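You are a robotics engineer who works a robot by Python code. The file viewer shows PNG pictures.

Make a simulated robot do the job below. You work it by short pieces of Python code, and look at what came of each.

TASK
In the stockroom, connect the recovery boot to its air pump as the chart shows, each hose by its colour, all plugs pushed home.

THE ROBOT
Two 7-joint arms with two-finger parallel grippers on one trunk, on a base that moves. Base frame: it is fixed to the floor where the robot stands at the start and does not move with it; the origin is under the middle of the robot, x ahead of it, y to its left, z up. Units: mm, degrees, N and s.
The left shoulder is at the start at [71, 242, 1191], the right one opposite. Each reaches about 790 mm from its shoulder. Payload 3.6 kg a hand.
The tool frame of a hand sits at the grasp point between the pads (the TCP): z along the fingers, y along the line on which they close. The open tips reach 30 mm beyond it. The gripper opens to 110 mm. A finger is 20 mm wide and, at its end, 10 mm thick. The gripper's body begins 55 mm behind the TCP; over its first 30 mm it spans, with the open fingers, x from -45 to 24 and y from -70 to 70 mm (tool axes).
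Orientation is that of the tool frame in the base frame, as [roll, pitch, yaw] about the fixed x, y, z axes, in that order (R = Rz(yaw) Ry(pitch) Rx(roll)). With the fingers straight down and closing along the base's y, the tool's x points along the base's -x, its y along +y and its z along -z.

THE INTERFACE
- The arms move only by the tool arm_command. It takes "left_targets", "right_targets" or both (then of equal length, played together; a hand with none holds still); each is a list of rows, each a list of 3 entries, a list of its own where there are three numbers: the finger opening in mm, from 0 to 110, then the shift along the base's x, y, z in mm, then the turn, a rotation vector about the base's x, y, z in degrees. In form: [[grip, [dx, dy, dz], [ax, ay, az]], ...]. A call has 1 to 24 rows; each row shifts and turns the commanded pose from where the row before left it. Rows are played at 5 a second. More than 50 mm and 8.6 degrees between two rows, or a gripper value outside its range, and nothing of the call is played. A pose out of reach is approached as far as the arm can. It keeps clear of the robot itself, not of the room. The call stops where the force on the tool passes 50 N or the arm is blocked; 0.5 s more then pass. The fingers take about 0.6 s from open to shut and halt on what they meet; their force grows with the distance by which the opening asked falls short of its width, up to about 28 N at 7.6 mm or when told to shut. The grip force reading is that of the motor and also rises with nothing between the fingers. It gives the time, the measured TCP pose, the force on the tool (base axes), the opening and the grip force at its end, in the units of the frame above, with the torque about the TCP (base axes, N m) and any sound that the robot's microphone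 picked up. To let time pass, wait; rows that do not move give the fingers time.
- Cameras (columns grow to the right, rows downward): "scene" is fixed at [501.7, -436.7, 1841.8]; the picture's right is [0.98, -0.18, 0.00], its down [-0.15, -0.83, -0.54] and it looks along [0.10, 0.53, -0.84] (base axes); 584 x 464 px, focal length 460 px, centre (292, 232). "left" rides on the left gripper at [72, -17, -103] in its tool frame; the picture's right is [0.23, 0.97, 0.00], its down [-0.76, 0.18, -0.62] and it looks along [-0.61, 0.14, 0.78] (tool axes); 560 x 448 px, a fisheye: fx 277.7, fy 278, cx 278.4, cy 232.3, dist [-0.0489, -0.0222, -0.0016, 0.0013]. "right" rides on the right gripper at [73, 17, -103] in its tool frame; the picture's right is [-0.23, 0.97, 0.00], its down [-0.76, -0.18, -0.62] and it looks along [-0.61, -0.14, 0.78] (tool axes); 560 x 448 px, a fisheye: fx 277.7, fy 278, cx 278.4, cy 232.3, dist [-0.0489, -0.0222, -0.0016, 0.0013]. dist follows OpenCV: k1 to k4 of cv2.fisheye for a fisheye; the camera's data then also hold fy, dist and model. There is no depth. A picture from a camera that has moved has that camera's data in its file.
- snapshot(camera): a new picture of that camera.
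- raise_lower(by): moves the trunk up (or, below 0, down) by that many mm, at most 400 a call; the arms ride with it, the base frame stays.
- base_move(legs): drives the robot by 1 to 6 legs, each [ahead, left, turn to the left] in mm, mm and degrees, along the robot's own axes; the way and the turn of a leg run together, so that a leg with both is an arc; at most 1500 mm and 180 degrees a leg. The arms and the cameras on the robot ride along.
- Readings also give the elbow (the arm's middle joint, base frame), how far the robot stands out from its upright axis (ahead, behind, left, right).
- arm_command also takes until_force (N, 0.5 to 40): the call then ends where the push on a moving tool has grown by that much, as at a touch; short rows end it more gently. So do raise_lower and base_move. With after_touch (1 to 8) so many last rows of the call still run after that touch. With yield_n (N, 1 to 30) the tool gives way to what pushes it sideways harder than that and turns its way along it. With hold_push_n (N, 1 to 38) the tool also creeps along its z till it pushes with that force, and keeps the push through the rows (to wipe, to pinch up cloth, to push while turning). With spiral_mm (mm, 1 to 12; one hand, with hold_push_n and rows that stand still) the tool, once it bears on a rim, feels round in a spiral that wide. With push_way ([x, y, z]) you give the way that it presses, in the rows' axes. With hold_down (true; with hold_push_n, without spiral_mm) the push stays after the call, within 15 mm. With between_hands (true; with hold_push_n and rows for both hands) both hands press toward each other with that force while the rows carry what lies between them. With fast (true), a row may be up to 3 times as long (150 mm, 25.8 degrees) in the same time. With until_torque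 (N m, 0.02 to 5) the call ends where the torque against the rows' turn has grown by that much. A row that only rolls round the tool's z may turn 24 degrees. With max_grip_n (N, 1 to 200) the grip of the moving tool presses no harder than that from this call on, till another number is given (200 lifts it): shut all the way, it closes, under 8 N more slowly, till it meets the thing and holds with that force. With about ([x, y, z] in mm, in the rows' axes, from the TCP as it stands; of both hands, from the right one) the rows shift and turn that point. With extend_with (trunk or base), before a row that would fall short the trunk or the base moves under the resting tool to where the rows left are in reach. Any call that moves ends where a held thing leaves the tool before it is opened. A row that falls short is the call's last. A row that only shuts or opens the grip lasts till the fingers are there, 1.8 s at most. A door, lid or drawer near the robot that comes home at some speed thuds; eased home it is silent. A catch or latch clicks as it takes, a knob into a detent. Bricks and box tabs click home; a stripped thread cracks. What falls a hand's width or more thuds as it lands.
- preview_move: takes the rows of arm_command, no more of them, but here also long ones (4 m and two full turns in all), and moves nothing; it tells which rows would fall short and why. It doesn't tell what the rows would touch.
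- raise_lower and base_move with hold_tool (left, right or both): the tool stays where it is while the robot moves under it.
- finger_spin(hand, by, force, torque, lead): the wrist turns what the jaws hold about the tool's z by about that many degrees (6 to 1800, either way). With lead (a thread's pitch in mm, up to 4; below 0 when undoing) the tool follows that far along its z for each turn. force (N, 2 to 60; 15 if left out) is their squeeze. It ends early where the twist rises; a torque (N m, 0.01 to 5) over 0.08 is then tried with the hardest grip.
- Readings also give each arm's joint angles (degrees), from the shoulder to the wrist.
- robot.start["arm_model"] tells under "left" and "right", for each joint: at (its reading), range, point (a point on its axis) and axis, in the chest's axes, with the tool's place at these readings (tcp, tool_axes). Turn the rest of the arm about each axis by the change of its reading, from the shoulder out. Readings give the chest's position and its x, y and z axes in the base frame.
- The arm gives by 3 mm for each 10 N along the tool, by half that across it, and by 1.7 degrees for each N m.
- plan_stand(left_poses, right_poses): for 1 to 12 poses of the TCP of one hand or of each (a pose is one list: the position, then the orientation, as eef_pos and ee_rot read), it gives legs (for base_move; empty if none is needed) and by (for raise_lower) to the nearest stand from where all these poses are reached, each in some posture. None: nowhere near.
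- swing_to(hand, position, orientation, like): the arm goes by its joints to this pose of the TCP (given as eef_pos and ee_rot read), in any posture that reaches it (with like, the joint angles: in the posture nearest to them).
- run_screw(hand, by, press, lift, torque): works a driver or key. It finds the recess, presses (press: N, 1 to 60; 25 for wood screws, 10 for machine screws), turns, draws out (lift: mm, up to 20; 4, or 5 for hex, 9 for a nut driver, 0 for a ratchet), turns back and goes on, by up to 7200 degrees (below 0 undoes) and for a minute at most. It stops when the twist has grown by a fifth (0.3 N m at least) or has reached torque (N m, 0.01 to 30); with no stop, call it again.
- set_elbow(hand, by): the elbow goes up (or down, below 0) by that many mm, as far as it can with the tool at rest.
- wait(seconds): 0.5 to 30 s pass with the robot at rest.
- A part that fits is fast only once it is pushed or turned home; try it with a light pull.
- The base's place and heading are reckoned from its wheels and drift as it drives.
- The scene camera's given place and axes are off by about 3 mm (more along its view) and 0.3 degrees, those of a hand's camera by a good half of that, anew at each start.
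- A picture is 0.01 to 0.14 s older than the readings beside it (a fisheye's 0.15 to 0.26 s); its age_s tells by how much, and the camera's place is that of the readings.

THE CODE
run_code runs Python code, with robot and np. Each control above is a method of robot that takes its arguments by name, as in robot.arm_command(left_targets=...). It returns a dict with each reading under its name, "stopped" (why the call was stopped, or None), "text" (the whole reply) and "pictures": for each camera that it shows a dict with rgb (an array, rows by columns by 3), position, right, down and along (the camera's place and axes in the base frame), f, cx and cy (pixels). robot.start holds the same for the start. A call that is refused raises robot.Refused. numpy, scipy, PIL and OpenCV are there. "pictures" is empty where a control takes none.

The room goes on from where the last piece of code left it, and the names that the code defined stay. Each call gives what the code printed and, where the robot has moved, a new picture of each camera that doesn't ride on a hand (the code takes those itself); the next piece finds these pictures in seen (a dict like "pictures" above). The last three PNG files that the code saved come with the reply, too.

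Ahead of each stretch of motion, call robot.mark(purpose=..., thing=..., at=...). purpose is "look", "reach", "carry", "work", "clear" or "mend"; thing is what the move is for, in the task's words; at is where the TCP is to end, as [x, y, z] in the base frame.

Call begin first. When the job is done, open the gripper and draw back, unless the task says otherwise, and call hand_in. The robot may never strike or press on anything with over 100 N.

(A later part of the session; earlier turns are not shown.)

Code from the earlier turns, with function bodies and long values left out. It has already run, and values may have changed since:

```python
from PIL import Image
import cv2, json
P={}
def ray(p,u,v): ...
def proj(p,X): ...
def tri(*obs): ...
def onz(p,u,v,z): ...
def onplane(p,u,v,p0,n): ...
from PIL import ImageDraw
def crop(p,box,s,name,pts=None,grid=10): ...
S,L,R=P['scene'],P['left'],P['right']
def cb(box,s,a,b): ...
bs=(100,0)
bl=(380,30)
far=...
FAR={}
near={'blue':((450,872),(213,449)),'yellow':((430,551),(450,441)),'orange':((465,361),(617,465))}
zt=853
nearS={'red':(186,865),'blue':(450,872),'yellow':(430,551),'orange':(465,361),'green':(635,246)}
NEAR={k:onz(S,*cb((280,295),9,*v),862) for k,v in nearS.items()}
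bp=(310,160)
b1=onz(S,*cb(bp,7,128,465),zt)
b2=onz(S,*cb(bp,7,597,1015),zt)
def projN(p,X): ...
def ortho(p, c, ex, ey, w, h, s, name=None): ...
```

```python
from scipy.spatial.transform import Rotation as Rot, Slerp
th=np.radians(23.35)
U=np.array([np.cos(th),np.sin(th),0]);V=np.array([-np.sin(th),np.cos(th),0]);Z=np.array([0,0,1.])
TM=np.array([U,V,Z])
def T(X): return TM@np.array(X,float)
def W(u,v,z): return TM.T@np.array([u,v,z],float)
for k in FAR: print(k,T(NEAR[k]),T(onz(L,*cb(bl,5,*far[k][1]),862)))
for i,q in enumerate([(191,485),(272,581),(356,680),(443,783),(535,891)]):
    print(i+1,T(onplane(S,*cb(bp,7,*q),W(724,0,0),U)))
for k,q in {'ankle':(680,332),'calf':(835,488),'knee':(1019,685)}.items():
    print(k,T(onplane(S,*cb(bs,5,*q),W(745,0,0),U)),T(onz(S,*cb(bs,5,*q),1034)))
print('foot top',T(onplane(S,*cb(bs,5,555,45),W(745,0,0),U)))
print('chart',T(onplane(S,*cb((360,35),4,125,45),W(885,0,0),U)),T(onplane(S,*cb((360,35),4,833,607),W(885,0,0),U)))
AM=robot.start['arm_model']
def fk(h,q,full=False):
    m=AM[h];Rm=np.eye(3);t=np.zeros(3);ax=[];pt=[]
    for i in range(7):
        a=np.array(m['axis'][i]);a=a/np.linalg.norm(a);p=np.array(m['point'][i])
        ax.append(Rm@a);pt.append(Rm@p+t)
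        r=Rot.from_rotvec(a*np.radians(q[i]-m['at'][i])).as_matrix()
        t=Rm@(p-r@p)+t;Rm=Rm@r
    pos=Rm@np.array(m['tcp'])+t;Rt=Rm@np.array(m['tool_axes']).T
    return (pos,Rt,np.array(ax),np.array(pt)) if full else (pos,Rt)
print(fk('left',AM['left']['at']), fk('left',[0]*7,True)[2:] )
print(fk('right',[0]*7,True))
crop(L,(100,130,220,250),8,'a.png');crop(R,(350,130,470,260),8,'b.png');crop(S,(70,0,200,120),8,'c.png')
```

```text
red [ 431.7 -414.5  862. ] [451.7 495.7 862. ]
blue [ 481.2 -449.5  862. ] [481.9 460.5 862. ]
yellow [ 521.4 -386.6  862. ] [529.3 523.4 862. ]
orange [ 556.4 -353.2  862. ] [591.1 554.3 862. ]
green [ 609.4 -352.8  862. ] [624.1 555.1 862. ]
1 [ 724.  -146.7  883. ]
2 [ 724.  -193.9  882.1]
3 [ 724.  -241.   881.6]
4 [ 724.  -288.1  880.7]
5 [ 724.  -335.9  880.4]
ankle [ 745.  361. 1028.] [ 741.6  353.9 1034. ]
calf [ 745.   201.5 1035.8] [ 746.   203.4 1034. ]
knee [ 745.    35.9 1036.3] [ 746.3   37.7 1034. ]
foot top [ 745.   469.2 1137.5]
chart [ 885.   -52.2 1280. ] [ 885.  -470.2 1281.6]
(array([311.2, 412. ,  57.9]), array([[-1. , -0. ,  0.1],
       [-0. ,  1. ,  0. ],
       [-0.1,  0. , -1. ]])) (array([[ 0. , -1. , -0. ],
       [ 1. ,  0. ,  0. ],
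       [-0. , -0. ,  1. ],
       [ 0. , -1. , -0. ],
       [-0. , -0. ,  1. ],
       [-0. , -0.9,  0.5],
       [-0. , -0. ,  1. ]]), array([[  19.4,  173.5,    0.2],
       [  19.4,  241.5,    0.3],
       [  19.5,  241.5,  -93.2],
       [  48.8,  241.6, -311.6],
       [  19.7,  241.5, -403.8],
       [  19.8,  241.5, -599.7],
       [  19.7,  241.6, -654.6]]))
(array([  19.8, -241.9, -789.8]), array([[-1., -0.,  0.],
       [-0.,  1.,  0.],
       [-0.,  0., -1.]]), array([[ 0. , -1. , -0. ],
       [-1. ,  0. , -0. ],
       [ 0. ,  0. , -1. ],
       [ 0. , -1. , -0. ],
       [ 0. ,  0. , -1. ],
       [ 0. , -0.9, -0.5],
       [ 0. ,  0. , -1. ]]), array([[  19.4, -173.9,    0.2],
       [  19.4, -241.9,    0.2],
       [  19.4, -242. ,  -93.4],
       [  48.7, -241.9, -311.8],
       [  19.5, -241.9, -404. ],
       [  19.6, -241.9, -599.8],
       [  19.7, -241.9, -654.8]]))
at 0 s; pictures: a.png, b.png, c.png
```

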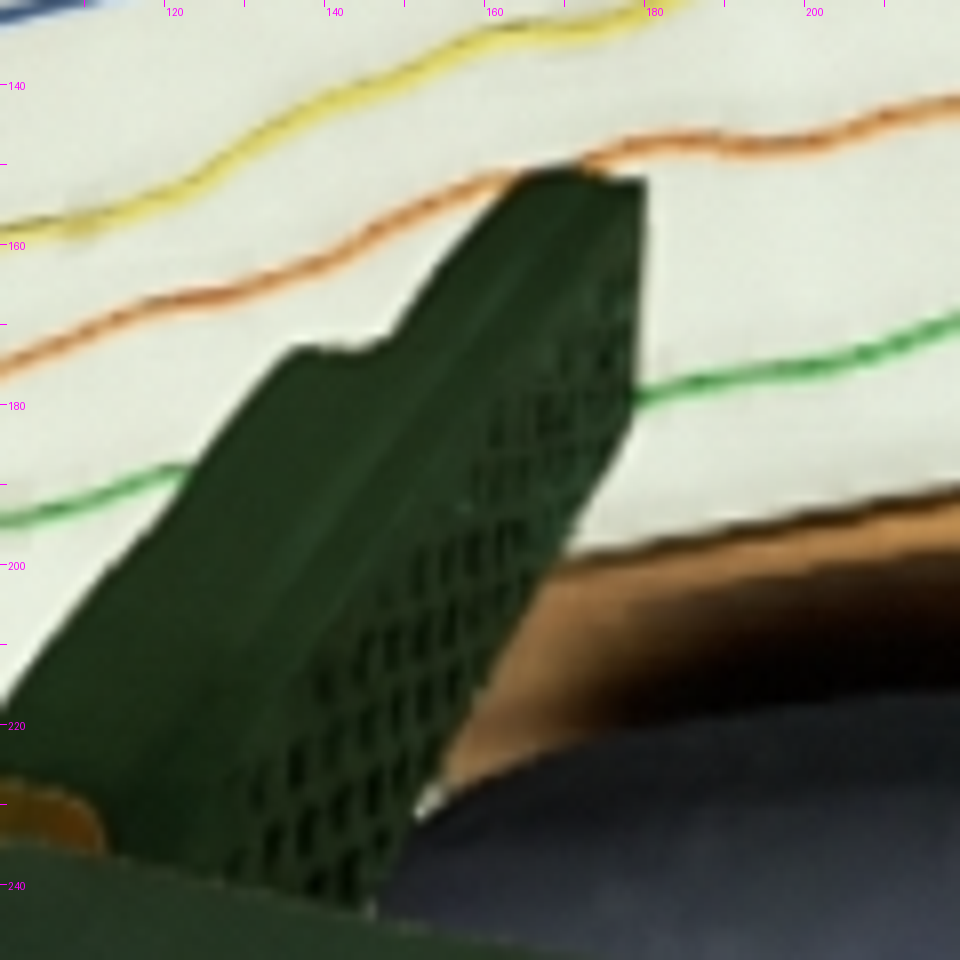

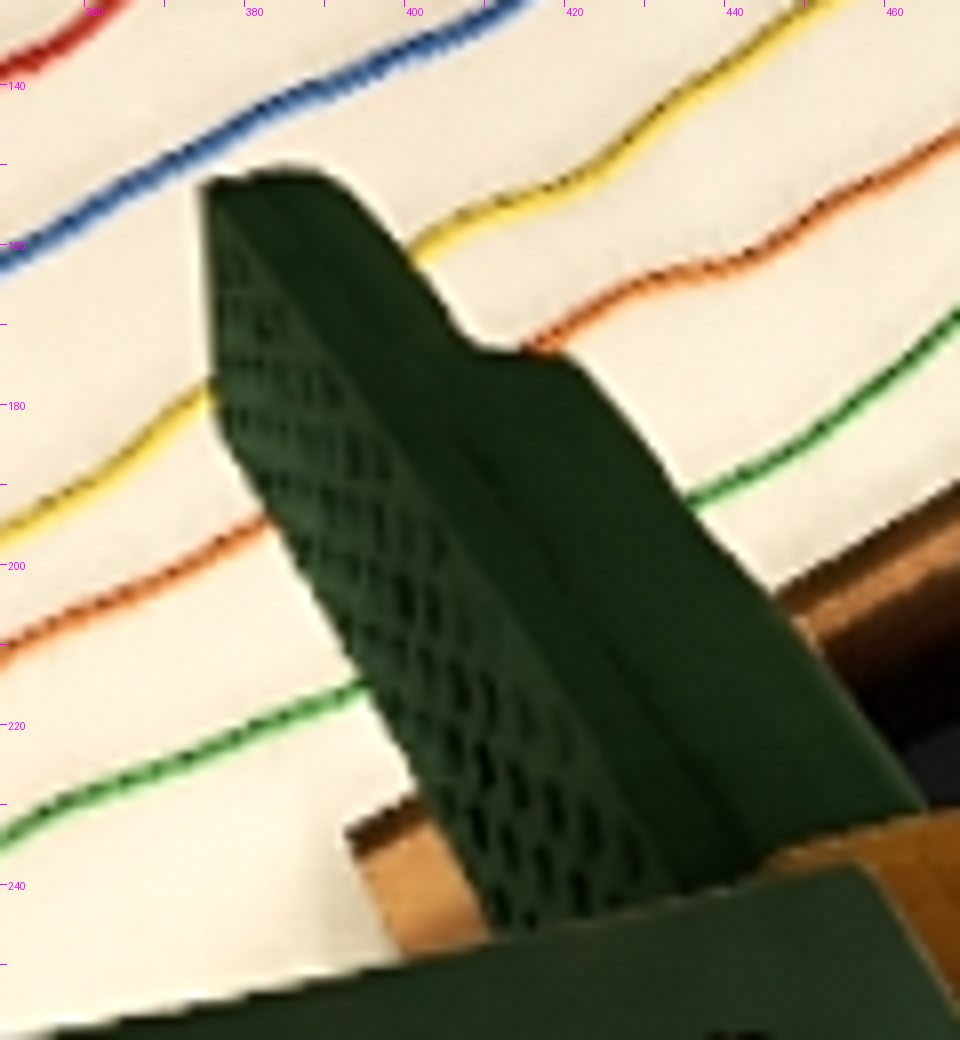

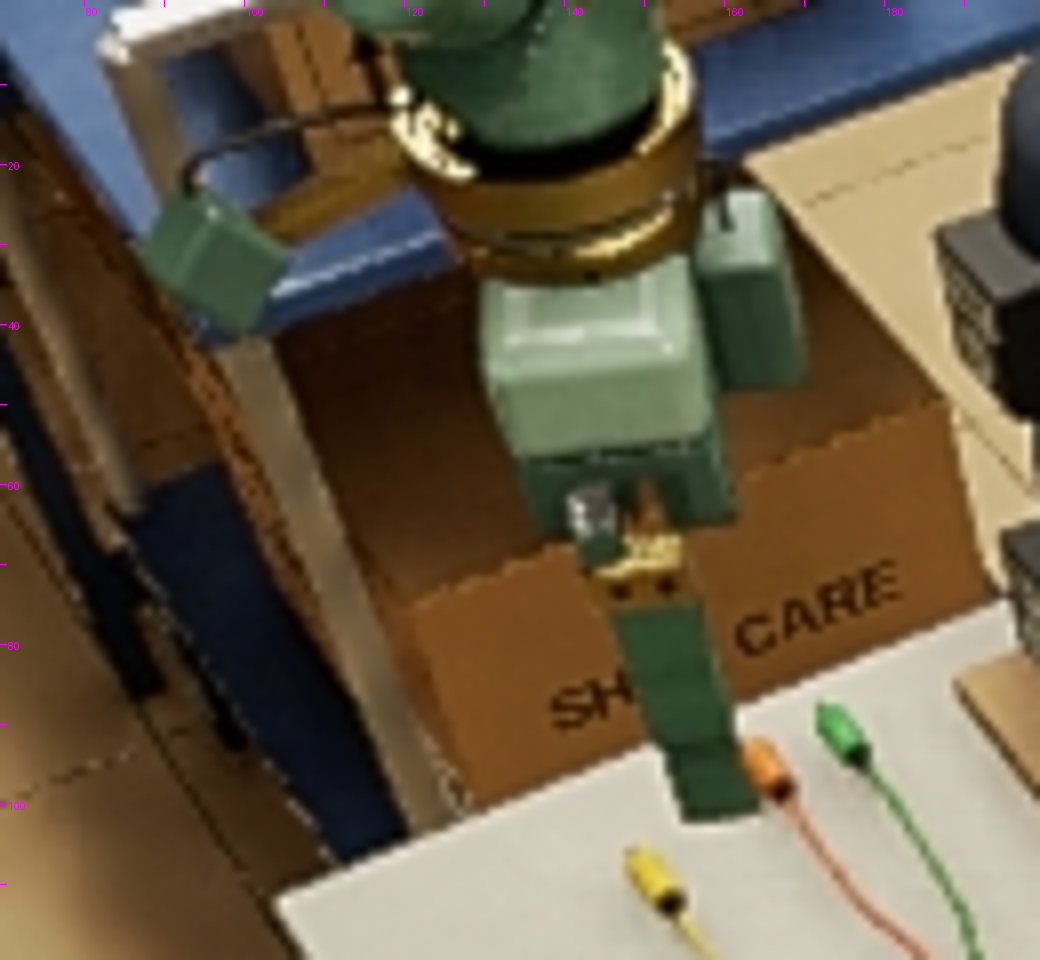

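```python
st=robot.start
def Rof(e): return Rot.from_euler('xyz',e,degrees=True).as_matrix()
def eul(Rm): return Rot.from_matrix(Rm).as_euler('xyz',degrees=True)
def totool(p,pos,Rm):
    q=dict(p);q['position']=Rm.T@(p['position']-pos)
    for k in('right','down','along'):q[k]=Rm.T@p[k]
    return q
Lt=totool(L,np.array(st['left_eef_pos']),Rof(st['left_ee_rot']));Rt_=totool(R,np.array(st['right_eef_pos']),Rof(st['right_ee_rot']))
print(Lt['position'],Rt_['position'])
Y=np.array([0,1.,0])
for a in [(647,180),(635,420)]: print('L',onplane(Lt,*cb((100,130),8,*a),[0,-55,0],Y))
for a in [(200,185),(215,420)]: print('R',onplane(Rt_,*cb((350,130),8,*a),[0,55,0],Y))
print('L thick',[onplane(Lt,*cb((100,130),8,*a),[10,0,0],np.array([1.,0,0])) for a in [(647,180),(520,175),(395,330),(290,350),(5,700)]])
St=totool(S,np.array(st['left_eef_pos']),Rof(st['left_ee_rot']))
for a,y in [((140,255),-30),((245,335),-30),((292,258),-30),((190,188),-5),((805,385),-20),((775,192),-20),((733,522),-55)]:
    print(a,onplane(St,*cb((70,0),8,*a),[0,y,0],Y))
def ik(h,pos,Rm,q0,it=150,pref=None):
    lim=np.array(AM[h]['range']);q=np.array(q0,float)
    mid=lim.mean(1);half=(lim[:,1]-lim[:,0])/2
    for i in range(it):
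        p,Rr,ax,pt=fk(h,q,True)
        e=np.r_[(pos-p)/200,Rot.from_matrix(Rm@Rr.T).as_rotvec()]
        J=np.vstack([np.cross(ax,p-pt).T/200,ax.T])
        Ji=J.T@np.linalg.inv(J@J.T+1e-3*np.eye(6))
        x=(q-mid)/half
        g=-0.15*x**5 if i<it-10 else 0*x
        dq=Ji@e+(np.eye(7)-Ji@J)@g
        m=np.abs(dq).max()
        if m>.2:dq*=.2/m
        q=np.clip(q+np.degrees(dq),lim[:,0],lim[:,1])
    p,Rr=fk(h,q)
    return q,np.linalg.norm(pos-p),np.degrees(np.linalg.norm(Rot.from_matrix(Rm@Rr.T).as_rotvec()))
def grasp_R(d,n,al,opt='B'):
    a=np.radians(al);z=-np.cos(a)*n+np.sin(a)*d;x=np.cos(a)*d+np.sin(a)*n
    if opt=='B':x=-x
    return np.array([x,np.cross(z,x),z]).T
CH0=np.array(st['chest axes']).T
def chest(u,v,z): return W(u,v,z),TM.T@CH0
def test(h,seq,ch,q0):
    cp,cR=ch;q=np.array(q0,float);p0,R0=fk(h,q)
    for nm,P1,R1 in seq:
        p1=cR.T@(P1-cp);r1=cR.T@R1;sl=Slerp([0,1],Rot.from_matrix([R0,r1]));w=0
        for s in np.linspace(0,1,9)[1:]:
            q,e,er=ik(h,p0+(p1-p0)*s,sl(s).as_matrix(),q,it=22 if s<1 else 60);w=max(w,e)
        el=T(cR@fk(h,q,True)[3][3]+cp)
        print(f'{nm:8s}',q.round(0),'err %.0f %.0f way %.0f'%(e,er,w),'elbow',el.round(0));p0,R0=p1,r1
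ch=chest(100,50,1193)
for al in (15,30):
  print('right B',al)
  g=grasp_R(-V,Z,al);pl=grasp_R(U,Z,al)
  test('right',[('green',W(609,-353,862)-23*g[:,2],g),('p2',W(708,-194,882)-23*pl[:,2],pl),('blue',W(481,-450,862)-23*g[:,2],g),('p5',W(708,-336,882)-23*pl[:,2],pl),('red',W(431,-414,862)-23*g[:,2],g),('p1',W(708,-146,882)-23*pl[:,2],pl)],ch,st['right_joint angles'])
```

```text
[  71.5  -17.1 -103.3] [  71.1   14.9 -103.4]
L [ 12.4 -55.   24.2]
L [ -6.  -55.   24.8]
R [ 5.9 55.  36. ]
R [-13.4  55.   35.9]
L thick [array([ 10. , -56.5,  29.3]), array([ 10. , -65.2,  27.3]), array([ 10. , -64.5,   4.1]), array([ 10. , -69.8,   0.2]), array([ 10. , -69.8, -34.1])]
(140, 255) [  97.7  -30.  -120.4]
(245, 335) [ 82.  -30.  -97.7]
(292, 258) [  65.2  -30.  -115.6]
(190, 188) [  87.8   -5.  -119.9]
(805, 385) [-40.8 -20.  -61.2]
(775, 192) [ -45.2  -20.  -112.8]
(733, 522) [-19.5 -55.  -50.3]
right B 15
green    [  96.   45. -111.   73. -125.   90.  -85.] err 0 0 way 0 elbow [ 357. -395. 1171.]
p2       [  98.   28. -112.   62. -108.   68. -162.] err 0 0 way 0 elbow [ 407. -316. 1179.]
blue     [  88.   75. -100.   99. -138.   93.  -88.] err 0 0 way 0 elbow [ 224. -486. 1166.]
p5       [  98.   39. -115.   54.  -96.   65. -172.] err 0 12 way 0 elbow [ 379. -366. 1178.]
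red      [  81.   81.  -95.  114. -144.   97.  -80.] err 0 0 way 0 elbow [ 195. -495. 1165.]
p1       [  98.   23. -112.   62. -109.   69. -158.] err 0 0 way 0 elbow [ 417. -288. 1178.]
right B 30
green    [  99.   38. -121.   74. -134.   96.  -77.] err 0 0 way 0 elbow [ 381. -364. 1181.]
p2       [  99.   35. -116.   80. -127.   54. -135.] err 0 0 way 0 elbow [ 389. -352. 1184.]
blue     [  97.   69. -116.  103. -152.  101.  -78.] err 0 0 way 0 elbow [ 257. -473. 1176.]
p5       [  97.   49. -113.   73. -113.   47. -160.] err 0 0 way 0 elbow [ 343. -410. 1175.]
red      [  97.   72. -117.  117. -158.  108.  -71.] err 0 0 way 0 elbow [ 238. -481. 1174.]
p1       [ 100.   29. -117.   79. -128.   56. -130.] err 0 0 way 0 elbow [ 404. -322. 1186.]
at 0 s; pictures: none, as the robot has not moved
```

```python
def gp(nm,u,v,z,Rm): return (nm,W(u,v,z)-23*Rm[:,2],Rm)
for opt in 'A':
  for al in (20,35):
    print('right',opt,al)
    g=grasp_R(-V,Z,al,opt);pl=grasp_R(U,Z,al,opt)
    test('right',[gp('green',609,-353,862,g),gp('p2',708,-194,882,pl),gp('blue',481,-450,862,g),gp('p5',708,-336,882,pl),gp('red',431,-414,862,g),gp('p1',708,-146,882,pl)],ch,st['right_joint angles'])
for q0 in (st['left_joint angles'],[100,30,100,100,110,100,110]):
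 for opt in 'AB':
  for al in (40,):
    print('left',opt,al,q0)
    g=grasp_R(V,Z,al,opt);pl=grasp_R(U,Z,al,opt);tp=grasp_R(-Z,-U,al,opt);hh=(U-V)/2**.5;tq=grasp_R(-Z,-hh,al,opt)
    test('left',[gp('green',624,555,862,g),gp('heel',667,487,928,pl),gp('orange',591,554,862,g),gp('knee',745,36,1050,tq),gp('yellow',529,523,862,g),gp('toes',667,487,1051,pl),gp('blue',482,460,862,g),gp('calf',745,201,1050,tq),gp('red',451,496,862,g),gp('ankle',745,361,1043,tp)],ch,q0)
```

```text
right A 20
green    [ 114.   31. -147.   73.  -94.   69. -172.] err 18 83 way 18 elbow [ 391. -340. 1241.]
p2       [ 109.   24. -136.   70.  -92.   49. -172.] err 1 156 way 25 elbow [ 410. -302. 1227.]
blue     [ 131.   57. -147.   96. -104.   71. -172.] err 106 88 way 106 elbow [ 287. -445. 1268.]
p5       [  97.   43. -112.   61. -102.   60.    4.] err 0 0 way 100 elbow [ 366. -385. 1176.]
red      [  84.   79.  -99.  116. -150.  101.  102.] err 0 0 way 0 elbow [ 206. -492. 1164.]
p1       [  95.   27. -106.   68. -121.   69.   29.] err 0 0 way 0 elbow [ 410. -307. 1166.]
right A 35
green    [ 111.   21. -147.   69. -100.   79. -172.] err 56 79 way 56 elbow [ 415. -287. 1234.]
p2       [ 119.   17. -147.   80.  -92.   29. -172.] err 76 133 way 115 elbow [ 412. -266. 1275.]
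blue     [ 131.   45. -147.  100. -110.   74. -172.] err 154 76 way 171 elbow [ 328. -402. 1294.]
p5       [ 115.   39. -147.   76.  -90.   23. -172.] err 27 154 way 175 elbow [ 368. -376. 1241.]
red      [ 139.   48. -147.  118. -116.   74. -172.] err 184 65 way 202 elbow [ 301. -414. 1317.]
p1       [ 119.    9. -147.   79.  -92.   30. -172.] err 78 126 way 191 elbow [ 418. -227. 1277.]
left A 40 [11.8, 128.7, 7.2, 108.2, 163.6, -106.0, 52.2]
green    [-66. 147.  27.  63. 110. -74. -32.] err 62 7 way 62 elbow [ 385.  450. 1239.]
heel     [ -48.  134.   13.   90.   63.  -11. -104.] err 0 0 way 27 elbow [ 320.  511. 1289.]
orange   [-66. 147.  25.  74. 106. -74. -25.] err 23 2 way 23 elbow [ 384.  451. 1238.]
knee     [-66. 147.  69.  76. 100. -32.  25.] err 159 15 way 159 elbow [ 388.  439. 1256.]
yellow   [-64. 140.  27.  94.  98. -84.  -8.] err 0 0 way 100 elbow [ 363.  482. 1242.]
toes     [ -38.  120.   33.   93.  100.  -42. -137.] err 0 0 way 0 elbow [ 259.  553. 1291.]
blue     [-64. 142.  30. 108. 100. -92.   9.] err 0 0 way 0 elbow [ 369.  472. 1246.]
calf     [-66. 144.  62.  75. 134. -32. -15.] err 2 0 way 2 elbow [ 382.  452. 1251.]
red      [-59. 136.  23. 114.  94. -89.   9.] err 0 0 way 0 elbow [ 345.  499. 1255.]
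ankle    [-52. 139.  41.  89.  70. -36.  82.] err 0 0 way 0 elbow [ 345.  482. 1294.]
left B 40 [11.8, 128.7, 7.2, 108.2, 163.6, -106.0, 52.2]
green    [-66. 147.  26.  63. 111. -74. 148.] err 62 7 way 62 elbow [ 385.  451. 1239.]
heel     [-51. 129.  20.  90.  71. -17.  65.] err 0 0 way 26 elbow [ 309.  527. 1273.]
orange   [-66. 147.  23.  74. 106. -73. 154.] err 19 2 way 19 elbow [ 384.  452. 1238.]
knee     [-52. 147.  35.  83. 149.  -3. 167.] err 217 26 way 217 elbow [ 367.  447. 1303.]
yellow   [-63. 142.  24.  94.  99. -81. 172.] err 0 0 way 145 elbow [ 367.  475. 1248.]
toes     [-36. 122.  29.  93. 101. -39.  43.] err 0 0 way 0 elbow [ 261.  549. 1300.]
blue     [-59. 147.  20. 108. 101. -79. 172.] err 15 13 way 15 elbow [ 376.  453. 1270.]
calf     [-62. 147.  53.  75. 145. -27. 156.] err 0 0 way 14 elbow [ 382.  443. 1269.]
red      [-57. 142.  17. 114.  94. -82. 172.] err 0 17 way 7 elbow [ 358.  478. 1272.]
ankle    [-40. 147.   0.  94. 164.  14. 172.] err 129 16 way 129 elbow [ 333.  461. 1345.]
left A 40 [100, 30, 100, 100, 110, 100, 110]
green    [  81.   11.  147.    2.  164. -164.  169.] err 254 174 way 254 elbow [ 402.  365. 1077.]
heel     [ 106.  -12.  147.   16.  164. -164.  172.] err 385 158 way 385 elbow [ 428.  243. 1209.]
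orange   [123.  -4. 147. 112.  52. -71.  83.] err 171 59 way 380 elbow [ 412.  283. 1301.]
knee     [130. -23. 147.  76.  94.  56.  69.] err 163 15 way 163 elbow [ 380.  184. 1326.]
yellow   [104. -23. 130.  94.  35.  23.  56.] err 6 1 way 118 elbow [ 415.  190. 1200.]
toes     [121. -15. 116.  93. -49. -73. 113.] err 0 0 way 50 elbow [ 408.  239. 1299.]
blue     [115. -23. 147. 108.  -5.  13. 101.] err 28 5 way 28 elbow [ 407.  184. 1253.]
calf     [122. -23. 134.  75.  90.  80.  54.] err 13 1 way 38 elbow [ 398.  189. 1291.]
red      [113. -23. 143. 114.  44.   5.  54.] err 17 3 way 17 elbow [ 410.  186. 1241.]
ankle    [125. -23. 134.  89. 110.  47.  78.] err 7 1 way 7 elbow [ 391.  189. 1307.]
left B 40 [100, 30, 100, 100, 110, 100, 110]
green    [ 55.  -3.  34.  61.  89.  97. 172.] err 0 39 way 0 elbow [364. 293. 996.]
heel     [ 62. -12.  59.  90. 129. 106.  90.] err 0 0 way 0 elbow [ 378.  252. 1018.]
orange   [ 49.  -5.  32.  74.  90. 102. 172.] err 0 32 way 0 elbow [341. 282. 969.]
knee     [ 87. -23.  66.  86.  94. 123. 172.] err 335 60 way 335 elbow [ 414.  194. 1145.]
yellow   [ 34.  -3.  21.  94.  90. 119. 172.] err 0 23 way 221 elbow [279. 284. 921.]
toes     [ 73.  -9.  52.  93. 110. 126.  83.] err 0 0 way 0 elbow [ 408.  265. 1073.]
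blue     [ 22.  12.  -4. 108.  72. 164. 172.] err 9 8 way 9 elbow [223. 356. 902.]
calf     [114. -23. 117.  76.  93.  92. 172.] err 73 58 way 90 elbow [ 409.  194. 1258.]
red      [ 17.  11.   5. 114.  83. 152. 172.] err 0 11 way 120 elbow [194. 351. 892.]
ankle    [130. -17. 130.  83.  73.  46. 172.] err 92 113 way 93 elbow [ 389.  224. 1334.]
at 0 s; pictures: none, as the robot has not moved
```

```python
for opt,q0 in (('A',[90,45,-100,70,-120,90,100]),('B',[90,45,-100,70,-120,90,-80])):
  for al in (40,):
   for hh in (U,(U-V)/2**.5):
    print('left',opt,al,q0,T(hh))
    g=grasp_R(V,Z,al,opt);pl=grasp_R(U,Z,al,opt);tp=grasp_R(-Z,-U,al,opt);tq=grasp_R(-Z,-hh,al,opt)
    test('left',[gp('green',624,555,862,g),gp('heel',667,487,928,pl),gp('orange',591,554,862,g),gp('knee',745,36,1050,tq),gp('yellow',529,523,862,g),gp('toes',667,487,1051,pl),gp('blue',482,460,862,g),gp('calf',745,201,1050,tq),gp('red',451,496,862,g),gp('ankle',745,361,1043,tp)],ch,q0)
```

```text
left A 40 [90, 45, -100, 70, -120, 90, 100] [ 1. -0.  0.]
green    [  96.   39. -123.   61. -140.   93.   95.] err 0 0 way 0 elbow [ 375.  470. 1164.]
heel     [  85.   68.  -90.   90. -130.   49.   22.] err 0 0 way 0 elbow [ 260.  569. 1157.]
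orange   [  98.   45. -124.   74. -144.   95.  100.] err 0 0 way 0 elbow [ 356.  496. 1175.]
knee     [  75.    4.  -57.   81. -164.   94.  172.] err 96 42 way 96 elbow [ 414.  288. 1084.]
yellow   [ 102.   52. -127.   94. -151.  103.  109.] err 0 0 way 54 elbow [ 331.  522. 1187.]
toes     [ 101.   70.  -90.   93. -125.   67.   10.] err 0 0 way 0 elbow [ 254.  574. 1198.]
blue     [ 104.   49. -131.  108. -152.  110.  121.] err 0 0 way 0 elbow [ 343.  511. 1196.]
calf     [  68.   23.  -46.   93. -164.   96.  172.] err 72 29 way 72 elbow [ 385.  395. 1060.]
red      [ 104.   58. -131.  114. -159.  112.  118.] err 0 0 way 34 elbow [ 303.  545. 1191.]
ankle    [  61.   36.  -31.   90. -164.   88.  172.] err 27 10 way 27 elbow [ 341.  464. 1052.]
left A 40 [90, 45, -100, 70, -120, 90, 100] [ 0.7 -0.7  0. ]
green    [  96.   39. -123.   61. -140.   93.   95.] err 0 0 way 0 elbow [ 375.  470. 1164.]
heel     [  85.   68.  -90.   90. -130.   49.   22.] err 0 0 way 0 elbow [ 260.  569. 1157.]
orange   [  98.   45. -124.   74. -144.   95.  100.] err 0 0 way 0 elbow [ 356.  496. 1175.]
knee     [  80.   12.  -57.   68. -139.   69.  162.] err 0 0 way 0 elbow [ 419.  333. 1108.]
yellow   [ 102.   52. -127.   94. -151.  103.  109.] err 0 0 way 0 elbow [ 331.  522. 1187.]
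toes     [ 101.   70.  -90.   93. -125.   67.   10.] err 0 0 way 0 elbow [ 254.  574. 1198.]
blue     [ 104.   49. -131.  108. -152.  110.  121.] err 0 0 way 0 elbow [ 343.  511. 1196.]
calf     [  82.   36.  -63.   75. -114.   63.  150.] err 0 0 way 0 elbow [ 381.  453. 1131.]
red      [ 104.   58. -131.  114. -159.  112.  118.] err 0 0 way 0 elbow [ 303.  545. 1191.]
ankle    [  61.   36.  -31.   90. -164.   88.  172.] err 27 10 way 27 elbow [ 341.  464. 1052.]
left B 40 [90, 45, -100, 70, -120, 90, -80] [ 1. -0.  0.]
green    [  96.   39. -124.   61. -139.   92.  -84.] err 0 0 way 0 elbow [ 376.  469. 1166.]
heel     [  99.   67. -109.   90. -126.   42. -152.] err 0 0 way 0 elbow [ 267.  567. 1183.]
orange   [  99.   45. -125.   74. -143.   95.  -79.] err 0 0 way 0 elbow [ 357.  495. 1177.]
knee     [ 114.    0. -116.   69. -136.   67.   67.] err 0 0 way 0 elbow [ 423.  267. 1261.]
yellow   [ 103.   51. -129.   94. -149.  102.  -69.] err 0 0 way 0 elbow [ 333.  520. 1192.]
toes     [ 114.   69. -107.   93. -119.   61. -167.] err 0 0 way 0 elbow [ 254.  573. 1221.]
blue     [ 107.   47. -134.  108. -149.  108.  -57.] err 0 0 way 0 elbow [ 347.  506. 1204.]
calf     [ 113.   28. -112.   88. -144.   64.   61.] err 0 0 way 0 elbow [ 400.  416. 1252.]
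red      [ 107.   57. -134.  114. -157.  110.  -60.] err 0 0 way 0 elbow [ 307.  542. 1198.]
ankle    [ 103.   51.  -99.   89. -141.   57.   39.] err 0 0 way 0 elbow [ 338.  515. 1204.]
left B 40 [90, 45, -100, 70, -120, 90, -80] [ 0.7 -0.7  0. ]
green    [  96.   39. -124.   61. -139.   92.  -84.] err 0 0 way 0 elbow [ 376.  469. 1166.]
heel     [  99.   67. -109.   90. -126.   42. -152.] err 0 0 way 0 elbow [ 267.  567. 1183.]
orange   [  99.   45. -125.   74. -143.   95.  -79.] err 0 0 way 0 elbow [ 357.  495. 1177.]
knee     [  98.   17.  -91.   68. -109.   46.   -3.] err 0 0 way 0 elbow [ 426.  357. 1191.]
yellow   [ 103.   51. -129.   94. -149.  102.  -70.] err 0 0 way 0 elbow [ 333.  520. 1191.]
toes     [ 114.   69. -107.   93. -119.   61. -167.] err 0 0 way 0 elbow [ 254.  573. 1221.]
blue     [ 107.   47. -134.  108. -149.  108.  -57.] err 0 0 way 0 elbow [ 347.  506. 1204.]
calf     [ 93.  39. -82.  75. -99.  52. -26.] err 0 0 way 0 elbow [ 381.  463. 1171.]
red      [ 107.   57. -134.  114. -157.  110.  -60.] err 0 0 way 0 elbow [ 307.  542. 1198.]
ankle    [ 103.   51.  -99.   89. -141.   57.   39.] err 0 0 way 0 elbow [ 338.  515. 1204.]
at 0 s; pictures: none, as the robot has not moved
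```

```python
ch=chest(92,75,1193);al=40;opt='A'
g=grasp_R(V,Z,al,opt);pl=grasp_R(U,Z,al,opt);tp=grasp_R(-Z,-U,al,opt);hh=(U-V)/2**.5;tq=grasp_R(-Z,-hh,al,opt)
test('left',[gp('green',624,555,862,g),gp('heel',667,487,928,pl),gp('orange',591,554,862,g),gp('knee',745,36,1050,tq),gp('yellow',529,523,862,g),gp('toes',667,487,1051,pl),gp('blue',482,460,862,g),gp('calf',745,201,1050,tq),gp('red',451,496,862,g),gp('ankle',745,361,1043,tp)],ch,[90,45,-100,70,90,-90,-30])
gr=grasp_R(-V,Z,al,opt)
for q0 in ([96,45,-111,73,-125,90,100],[90,45,-100,70,90,-90,-30]):
    print('right')
    test('right',[gp('green',609,-353,862,gr),gp('p2',708,-194,882,pl),gp('orange',556,-353,862,gr),gp('p5',708,-336,882,pl),gp('y',521,-387,862,gr),gp('p1',708,-146,882,pl),gp('blue',481,-450,862,gr),gp('p4',708,-288,882,pl),gp('red',431,-414,862,gr),gp('p3',708,-241,882,pl)],ch,q0)
r=robot.snapshot(camera='right');print(r['text']);print(r.keys())
```

```text
green    [  76.   39.  -82.   60.   79. -113.  -28.] err 0 0 way 0 elbow [ 354.  492. 1098.]
heel     [  74.   64.  -75.   91.   72.  -56. -130.] err 0 0 way 0 elbow [ 261.  585. 1131.]
orange   [  75.   46.  -83.   73.   82. -118.  -20.] err 0 0 way 0 elbow [ 331.  520. 1100.]
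knee     [ 84.   9. -62.  62.  80. -64.  19.] err 0 0 way 0 elbow [ 417.  338. 1125.]
yellow   [  81.   53.  -97.   93.   92. -123.   -2.] err 0 0 way 0 elbow [ 312.  548. 1127.]
toes     [  84.   65.  -67.   94.   88.  -77. -129.] err 0 0 way 0 elbow [ 264.  589. 1164.]
blue     [  89.   50. -109.  107.  103. -128.   18.] err 0 0 way 0 elbow [ 328.  537. 1144.]
calf     [ 78.  29. -54.  73.  94. -69.   6.] err 0 0 way 0 elbow [ 384.  448. 1110.]
red      [  84.   59. -105.  113.   98. -130.   17.] err 0 0 way 0 elbow [ 289.  570. 1139.]
ankle    [ 80.  45. -65.  88.  65. -74.  64.] err 0 0 way 0 elbow [ 344.  517. 1128.]
right
green    [  98.   34. -125.   69. -140.   99.  103.] err 0 0 way 0 elbow [ 384. -320. 1175.]
p2       [  90.   43. -105.   85. -147.   52.   52.] err 0 0 way 0 elbow [ 356. -358. 1149.]
orange   [ 102.   41. -127.   87. -145.  103.  111.] err 0 0 way 0 elbow [ 361. -356. 1188.]
p5       [  84.   55.  -95.   75. -128.   42.   25.] err 0 0 way 0 elbow [ 306. -407. 1138.]
y        [ 102.   50. -128.   95. -151.  104.  111.] err 0 0 way 0 elbow [ 329. -392. 1188.]
p1       [  93.   36. -109.   85. -149.   55.   59.] err 0 0 way 0 elbow [ 377. -329. 1157.]
blue     [ 100.   64. -124.  100. -159.  104.  105.] err 0 0 way 0 elbow [ 270. -437. 1180.]
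p4       [  85.   52.  -97.   80. -137.   46.   35.] err 0 0 way 0 elbow [ 319. -396. 1139.]
red      [ 102.   67. -128.  114. -164.  111.  111.] err 0 0 way 5 elbow [ 255. -445. 1183.]
p3       [  88.   48. -101.   83. -143.   49.   44.] err 0 0 way 2 elbow [ 336. -380. 1143.]
right
green    [  80.   39.  -90.   69.   88. -120.  -14.] err 0 0 way 0 elbow [ 360. -339. 1109.]
p2       [  73.   43.  -79.   85.   59.  -64. -110.] err 0 0 way 0 elbow [ 338. -359. 1092.]
orange   [  81.   47.  -95.   87.   93. -124.   -3.] err 0 0 way 0 elbow [ 334. -376. 1120.]
p5       [  75.   55.  -82.   75.   72.  -47. -136.] err 0 0 way 0 elbow [ 299. -406. 1116.]
y        [  78.   56.  -92.   95.   90. -124.   -3.] err 0 0 way 0 elbow [ 298. -409. 1120.]
p1       [  73.   37.  -78.   85.   57.  -69. -104.] err 0 0 way 0 elbow [ 354. -334. 1084.]
blue     [  67.   67.  -81.  100.   83. -119.  -12.] err 0 0 way 0 elbow [ 240. -443. 1118.]
p4       [  74.   52.  -79.   80.   66.  -53. -126.] err 0 0 way 0 elbow [ 309. -395. 1107.]
red      [  68.   71.  -86.  114.   88. -126.    3.] err 0 0 way 0 elbow [ 224. -452. 1126.]
p3       [  73.   48.  -79.   83.   61.  -58. -117.] err 0 0 way 0 elbow [ 323. -379. 1099.]
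taken
dict_keys(['stopped', 'text', 'taken', 'pictures'])
at 0 s; pictures: none, as the robot has not moved
```

```python
LOG=[]
def show(r):
    print('stopped:',r['stopped'],'| t',r['t'])
    for h in('left','right'):
        print(h,'uvz',T(r[h+'_eef_pos']),'rot',np.array(r[h+'_ee_rot']),'F',T(r[h+'_force']),'grip',r[h+'_grip_width'],r[h+'_gripper_force'],'q',np.array(r[h+'_joint angles']).round(0))
tgt=W(40,75,0)-np.array([1.8,1.4,0]);a=np.radians(23.45/2)
leg=[float(tgt[0]*np.cos(a)+tgt[1]*np.sin(a)),float(-tgt[0]*np.sin(a)+tgt[1]*np.cos(a)),23.45]
print(leg)
robot.mark(purpose='reach',thing='green hose',at=[float(x) for x in W(405,487,1206)])
cur=robot.base_move(legs=[leg])
print(cur['text']);show(cur)
def snap(c,name=None,s=2):
    p=robot.snapshot(camera=c)['pictures'][c]
    if c!='scene':
        p['tcp']=np.array(cur[c+'_eef_pos']);p['Rt']=Rof(cur[c+'_ee_rot']);p['grip']=cur[c+'_grip_width']
        print(c,'cam in tool',p['Rt'].T@(p['position']-p['tcp']),'idx',len(LOG))
    p['cam']=c;LOG.append(p)
    if name: crop(p,(0,0,p['rgb'].shape[1],p['rgb'].shape[0]),s,name,grid=20)
    return p
L1=snap('left','a.png');R1=snap('right','b.png')
```

```text
[22.019655625742946, 80.51676760795705, 23.45]
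t: 1.7
left_eef_pos: [177.9, 607.1, 1207.6]
left_ee_rot: [-179.9, 0.0, -156.3]
left_force: [0.6, 1.4, 0.0]
left_wrist_torque: [0.04, 0.02, 0.02]
left_grip_width: 110.0
left_gripper_force: 0.0
left_joint angles: [11.8, 128.7, 7.2, 108.2, 163.7, -106.0, 52.2]
left_elbow: [-107.3, 561.6, 1389.3]
right_eef_pos: [314.3, 244.6, 1147.1]
right_ee_rot: [180.0, -0.1, -156.3]
right_force: [0.6, 0.6, -0.6]
right_wrist_torque: [0.0, 0.03, -0.02]
right_grip_width: 110.1
right_gripper_force: 0.1
right_joint angles: [122.9, 9.2, -86.9, 105.1, -100.0, 109.9, -118.9]
right_elbow: [436.3, -15.4, 1326.0]
trunk travel left (down, up): [-307.0, 456.0]
robot x, y, heading: [5.9, 83.4, 23.8]
stands out: [428.0, 313.0, 558.0, 317.0]
chest position: [53.0, 102.5, 1193.6]
chest axes: [[0.9068, 0.3971, -0.1418], [-0.401, 0.9161, 0.0006], [0.1302, 0.0563, 0.9899]]
stopped: None | t 1.7
left uvz [ 404.   486.9 1207.6] rot [-179.9    0.  -156.3] F [1.1 1.  0. ] grip 110.0 0.0 q [  12.  129.    7.  108.  164. -106.   52.]
right uvz [ 385.5  100.  1147.1] rot [ 180.    -0.1 -156.3] F [ 0.8  0.3 -0.6] grip 110.1 0.1 q [ 123.    9.  -87.  105. -100.  110. -119.]
left cam in tool [  72.   -16.6 -101.5] idx 0
right cam in tool [  72.4   16.8 -102.1] idx 1
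at 2 s; pictures: scene, a.png, b.png
```

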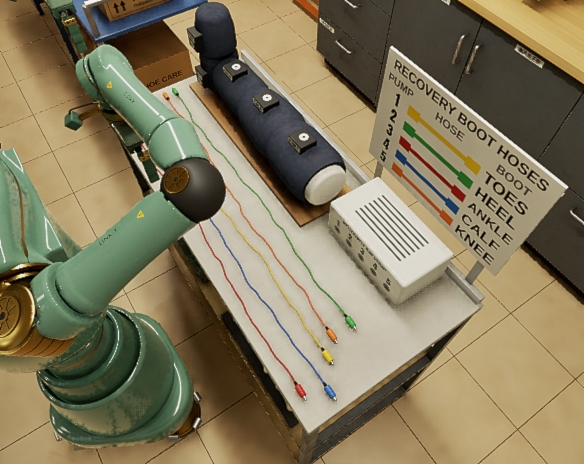

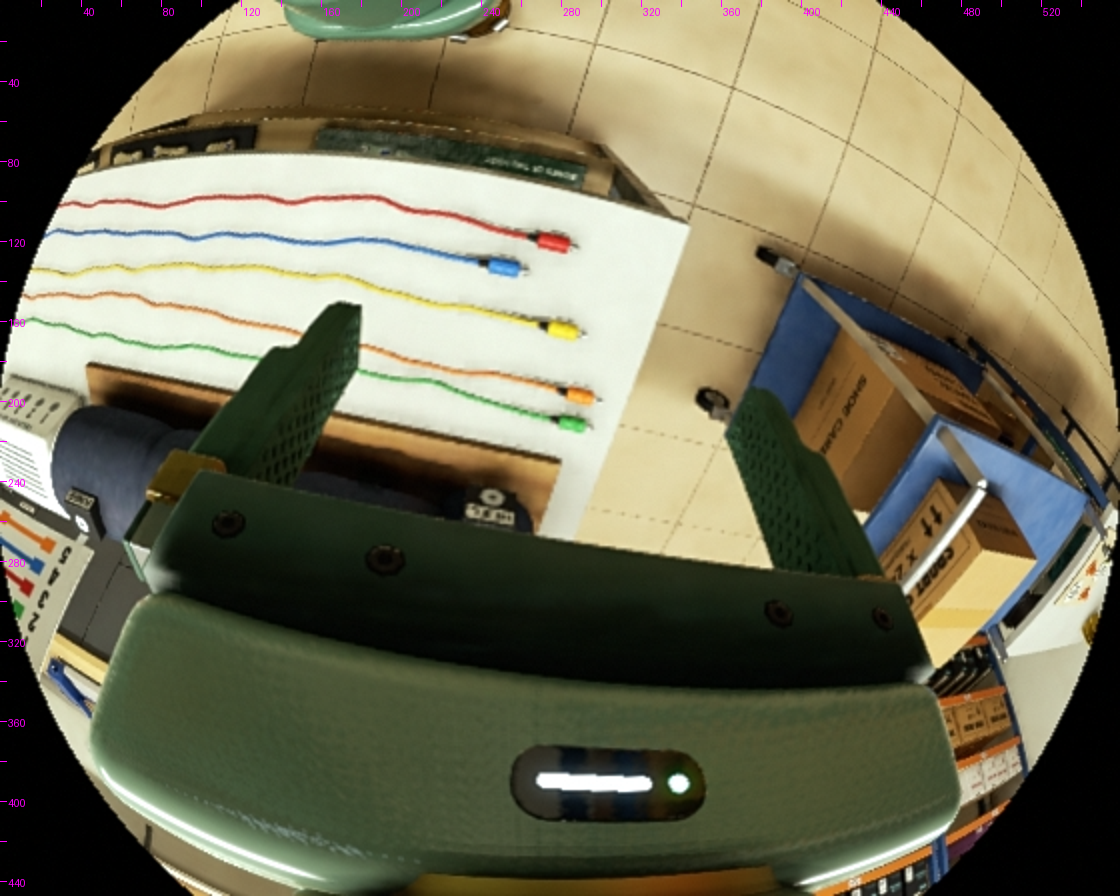

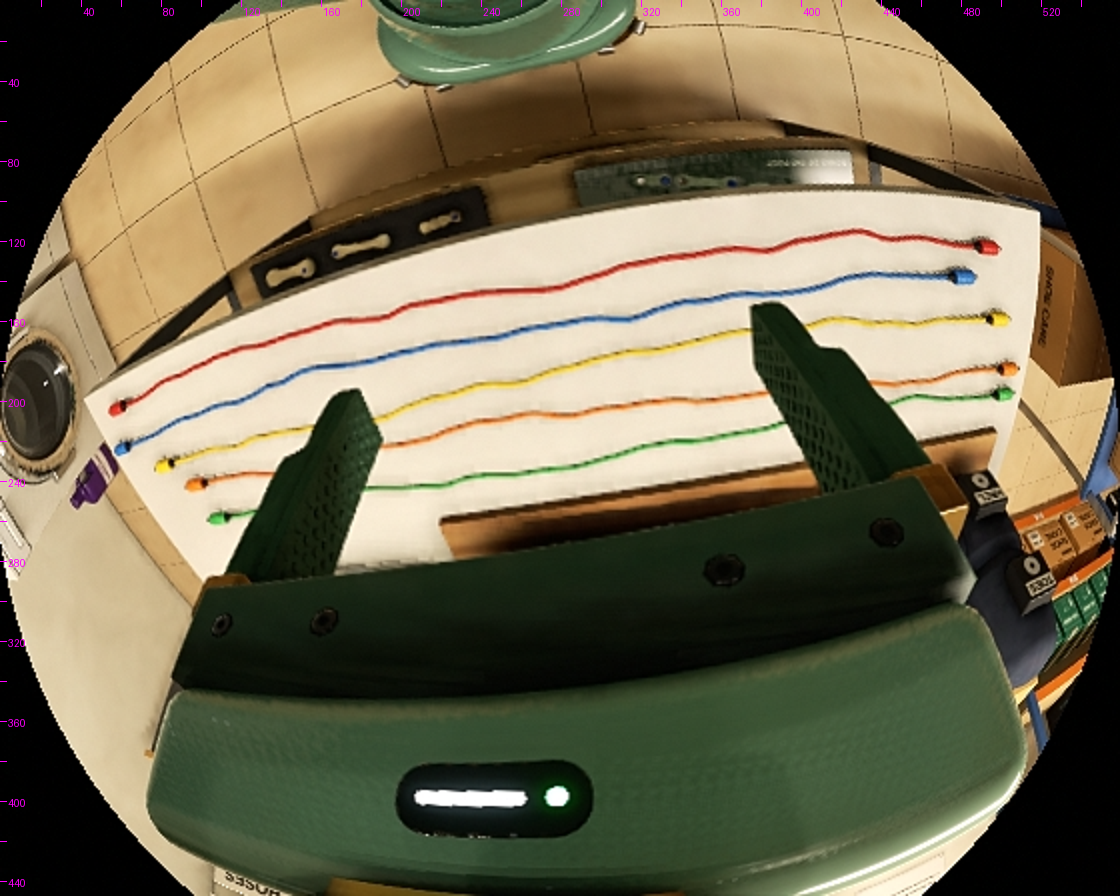

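```python
AL=40
def chest_now(): return np.array(cur['chest position']),np.array(cur['chest axes']).T
def pathcheck(h,q1):
    cp,cR=chest_now();q0=np.array(cur[h+'_joint angles'])
    for s in np.linspace(0,1,9):
        p,Rm,ax,pt=fk(h,q0+(q1-q0)*s,True)
        print('%.2f'%s,'tcp',T(cR@p+cp).round(0),'z',T(cR@Rm[:,2]),'elbow',T(cR@pt[3]+cp).round(0),'wrist',T(cR@pt[5]+cp).round(0))
gr=grasp_R(-V,Z,AL,'A')
hov=NEAR['green']+17*V+(22+85)*Z
cp,cR=chest_now()
q1,e,er=ik('right',cR.T@(hov-cp),cR.T@gr,[98,34,-115,69,-135,99,103]);print(q1,e,er)
pathcheck('right',q1)
gl=grasp_R(V,Z,AL,'A');hovl=W(624,555,862)-17*V+107*Z
q2,e,er=ik('left',cR.T@(hovl-cp),cR.T@gl,[85,39,-90,60,80,-113,-28]);print(q2,e,er)
pathcheck('left',q2)
```

```text
[ 110.9   36.2 -127.6   76.6 -138.5  107.8   96.5] 1.7053025658242404e-13 1.2959822573318665e-14
0.00 tcp [ 384.  100. 1147.] z [-0. -0. -1.] elbow [ 393. -189. 1323.] wrist [ 385.  100. 1337.]
0.12 tcp [ 438.   76. 1128.] z [ 0. -0. -1.] elbow [ 396. -207. 1313.] wrist [ 430.   81. 1317.]
0.25 tcp [ 487.   40. 1105.] z [ 0.1 -0.1 -1. ] elbow [ 397. -225. 1302.] wrist [ 473.   54. 1294.]
0.38 tcp [ 531.   -6. 1081.] z [ 0.1 -0.1 -1. ] elbow [ 397. -244. 1290.] wrist [ 511.   21. 1268.]
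0.50 tcp [ 566.  -60. 1056.] z [ 0.1 -0.2 -1. ] elbow [ 396. -262. 1279.] wrist [ 545.  -17. 1239.]
0.62 tcp [ 593. -122. 1031.] z [ 0.1 -0.3 -0.9] elbow [ 392. -280. 1267.] wrist [ 572.  -61. 1209.]
0.75 tcp [ 609. -190. 1007.] z [ 0.1 -0.4 -0.9] elbow [ 388. -298. 1255.] wrist [ 592. -108. 1178.]
0.88 tcp [ 615. -262.  986.] z [ 0.1 -0.5 -0.8] elbow [ 381. -316. 1244.] wrist [ 605. -160. 1146.]
1.00 tcp [ 609. -336.  969.] z [-0.  -0.6 -0.8] elbow [ 373. -333. 1232.] wrist [ 609. -214. 1115.]
[  90.8   42.8  -92.    67.2   93.5 -122.1  -23.5] 5.028313697992568e-13 2.2699355187869556e-14
0.00 tcp [ 404.  486. 1207.] z [ 0. -0. -1.] elbow [ 122.  556. 1391.] wrist [ 403.  486. 1397.]
0.12 tcp [ 400.  565. 1177.] z [ 0.1 -0.  -1. ] elbow [ 100.  591. 1338.] wrist [ 388.  572. 1366.]
0.25 tcp [ 398.  618. 1120.] z [ 0.1 -0.1 -1. ] elbow [  98.  615. 1280.] wrist [ 385.  632. 1310.]
0.38 tcp [ 407.  642. 1052.] z [ 0.  -0.1 -1. ] elbow [ 115.  626. 1223.] wrist [ 403.  659. 1242.]
0.50 tcp [431. 639. 988.] z [-0.  -0.1 -1. ] elbow [ 151.  625. 1175.] wrist [ 439.  652. 1177.]
0.62 tcp [466. 618. 940.] z [-0.1  0.  -1. ] elbow [ 199.  610. 1143.] wrist [ 488.  616. 1128.]
0.75 tcp [512. 591. 916.] z [-0.1  0.2 -1. ] elbow [ 253.  585. 1129.] wrist [ 540.  559. 1102.]
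0.88 tcp [566. 564. 925.] z [-0.1  0.4 -0.9] elbow [ 307.  550. 1135.] wrist [ 587.  489. 1098.]
1.00 tcp [624. 538. 969.] z [-0.   0.6 -0.8] elbow [ 353.  507. 1159.] wrist [ 624.  416. 1115.]
at 2 s; pictures: none, as the robot has not moved
```

```python
def fl(x): return [float(a) for a in x]
robot.mark(purpose='reach',thing='green hose, pump-end plug',at=fl(NEAR['green']+17*V+22*Z))
cur=robot.swing_to(hand='right',position=fl(hov),orientation=fl(eul(gr)),like=[103,36,-118,74,-136,103,100])
show(cur);print(T(hov),eul(gr))
R2=snap('right','a.png')
```

```text
stopped: None | t 6.3
left uvz [ 404.2  487.3 1207.3] rot [-179.9    0.  -156.4] F [-0.7  0.9  0.3] grip 110.0 0.0 q [  12.  129.    7.  108.  164. -106.   52.]
right uvz [ 609.8 -335.4  969.2] rot [180.  -40.  -66.4] F [-0.3  1.   0. ] grip 110.1 0.2 q [ 110.   37. -124.   77. -142.  110.   94.]
[ 609.4 -335.8  969. ] [-180.   -40.   -66.7]
right cam in tool [  72.7   16.6 -102.5] idx 2
at 6 s; pictures: scene, a.png
```

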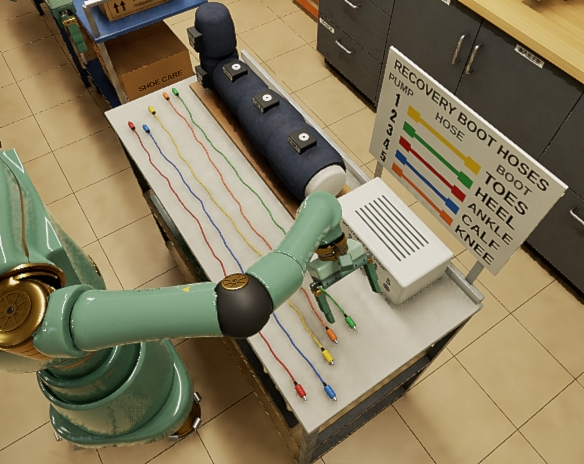

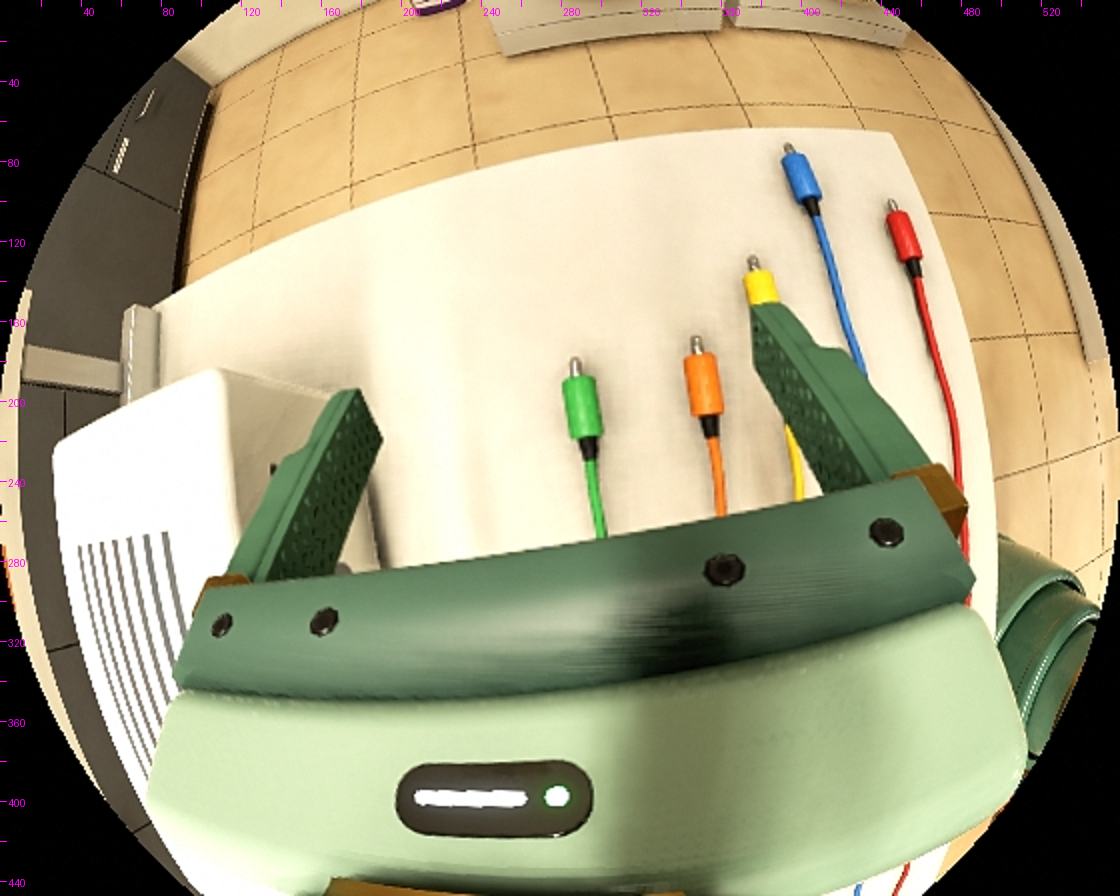

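```python
HUE={'red':(0,8),'orange':(12,5),'yellow':(26,6),'green':(64,22),'blue':(107,12)}
def cmask(p,col,smin=110,vmin=50):
    hsv=cv2.cvtColor(p['rgb'],cv2.COLOR_RGB2HSV).astype(int);h0,dh=HUE[col]
    d=np.abs((hsv[...,0]-h0+90)%180-90)
    return (d<=dh)&(hsv[...,1]>smin)&(hsv[...,2]>vmin)
def orthoT(p,uc,vc,z,w,h,s,name=None,step=10):
    # top view: picture right = -v, picture up = +u
    im=ortho(p,W(uc,vc,z),-V,-U,w,h,s);d=ImageDraw.Draw(im)
    for v in range(int(np.ceil((vc-w/2)/step)*step),int(vc+w/2),step):
        x=(vc-v+w/2)*s;d.line([x,0,x,8],fill=(255,0,255));d.text((x+2,8),str(v),fill=(255,0,255))
    for u in range(int(np.ceil((uc-h/2)/step)*step),int(uc+h/2),step):
        y=(uc-u+h/2)*s;d.line([0,y,8,y],fill=(255,0,255));d.text((10,y-4),str(u),fill=(255,0,255))
    if name:im.save(name)
    return im
orthoT(R2,585,-350,862,100,100,10,'a.png')
crop(R1,(40,190,140,280),10,'b.png')
crop(R2,(260,60,480,250),5,'c.png')
```

```text
at 6 s; pictures: a.png, b.png, c.png
```

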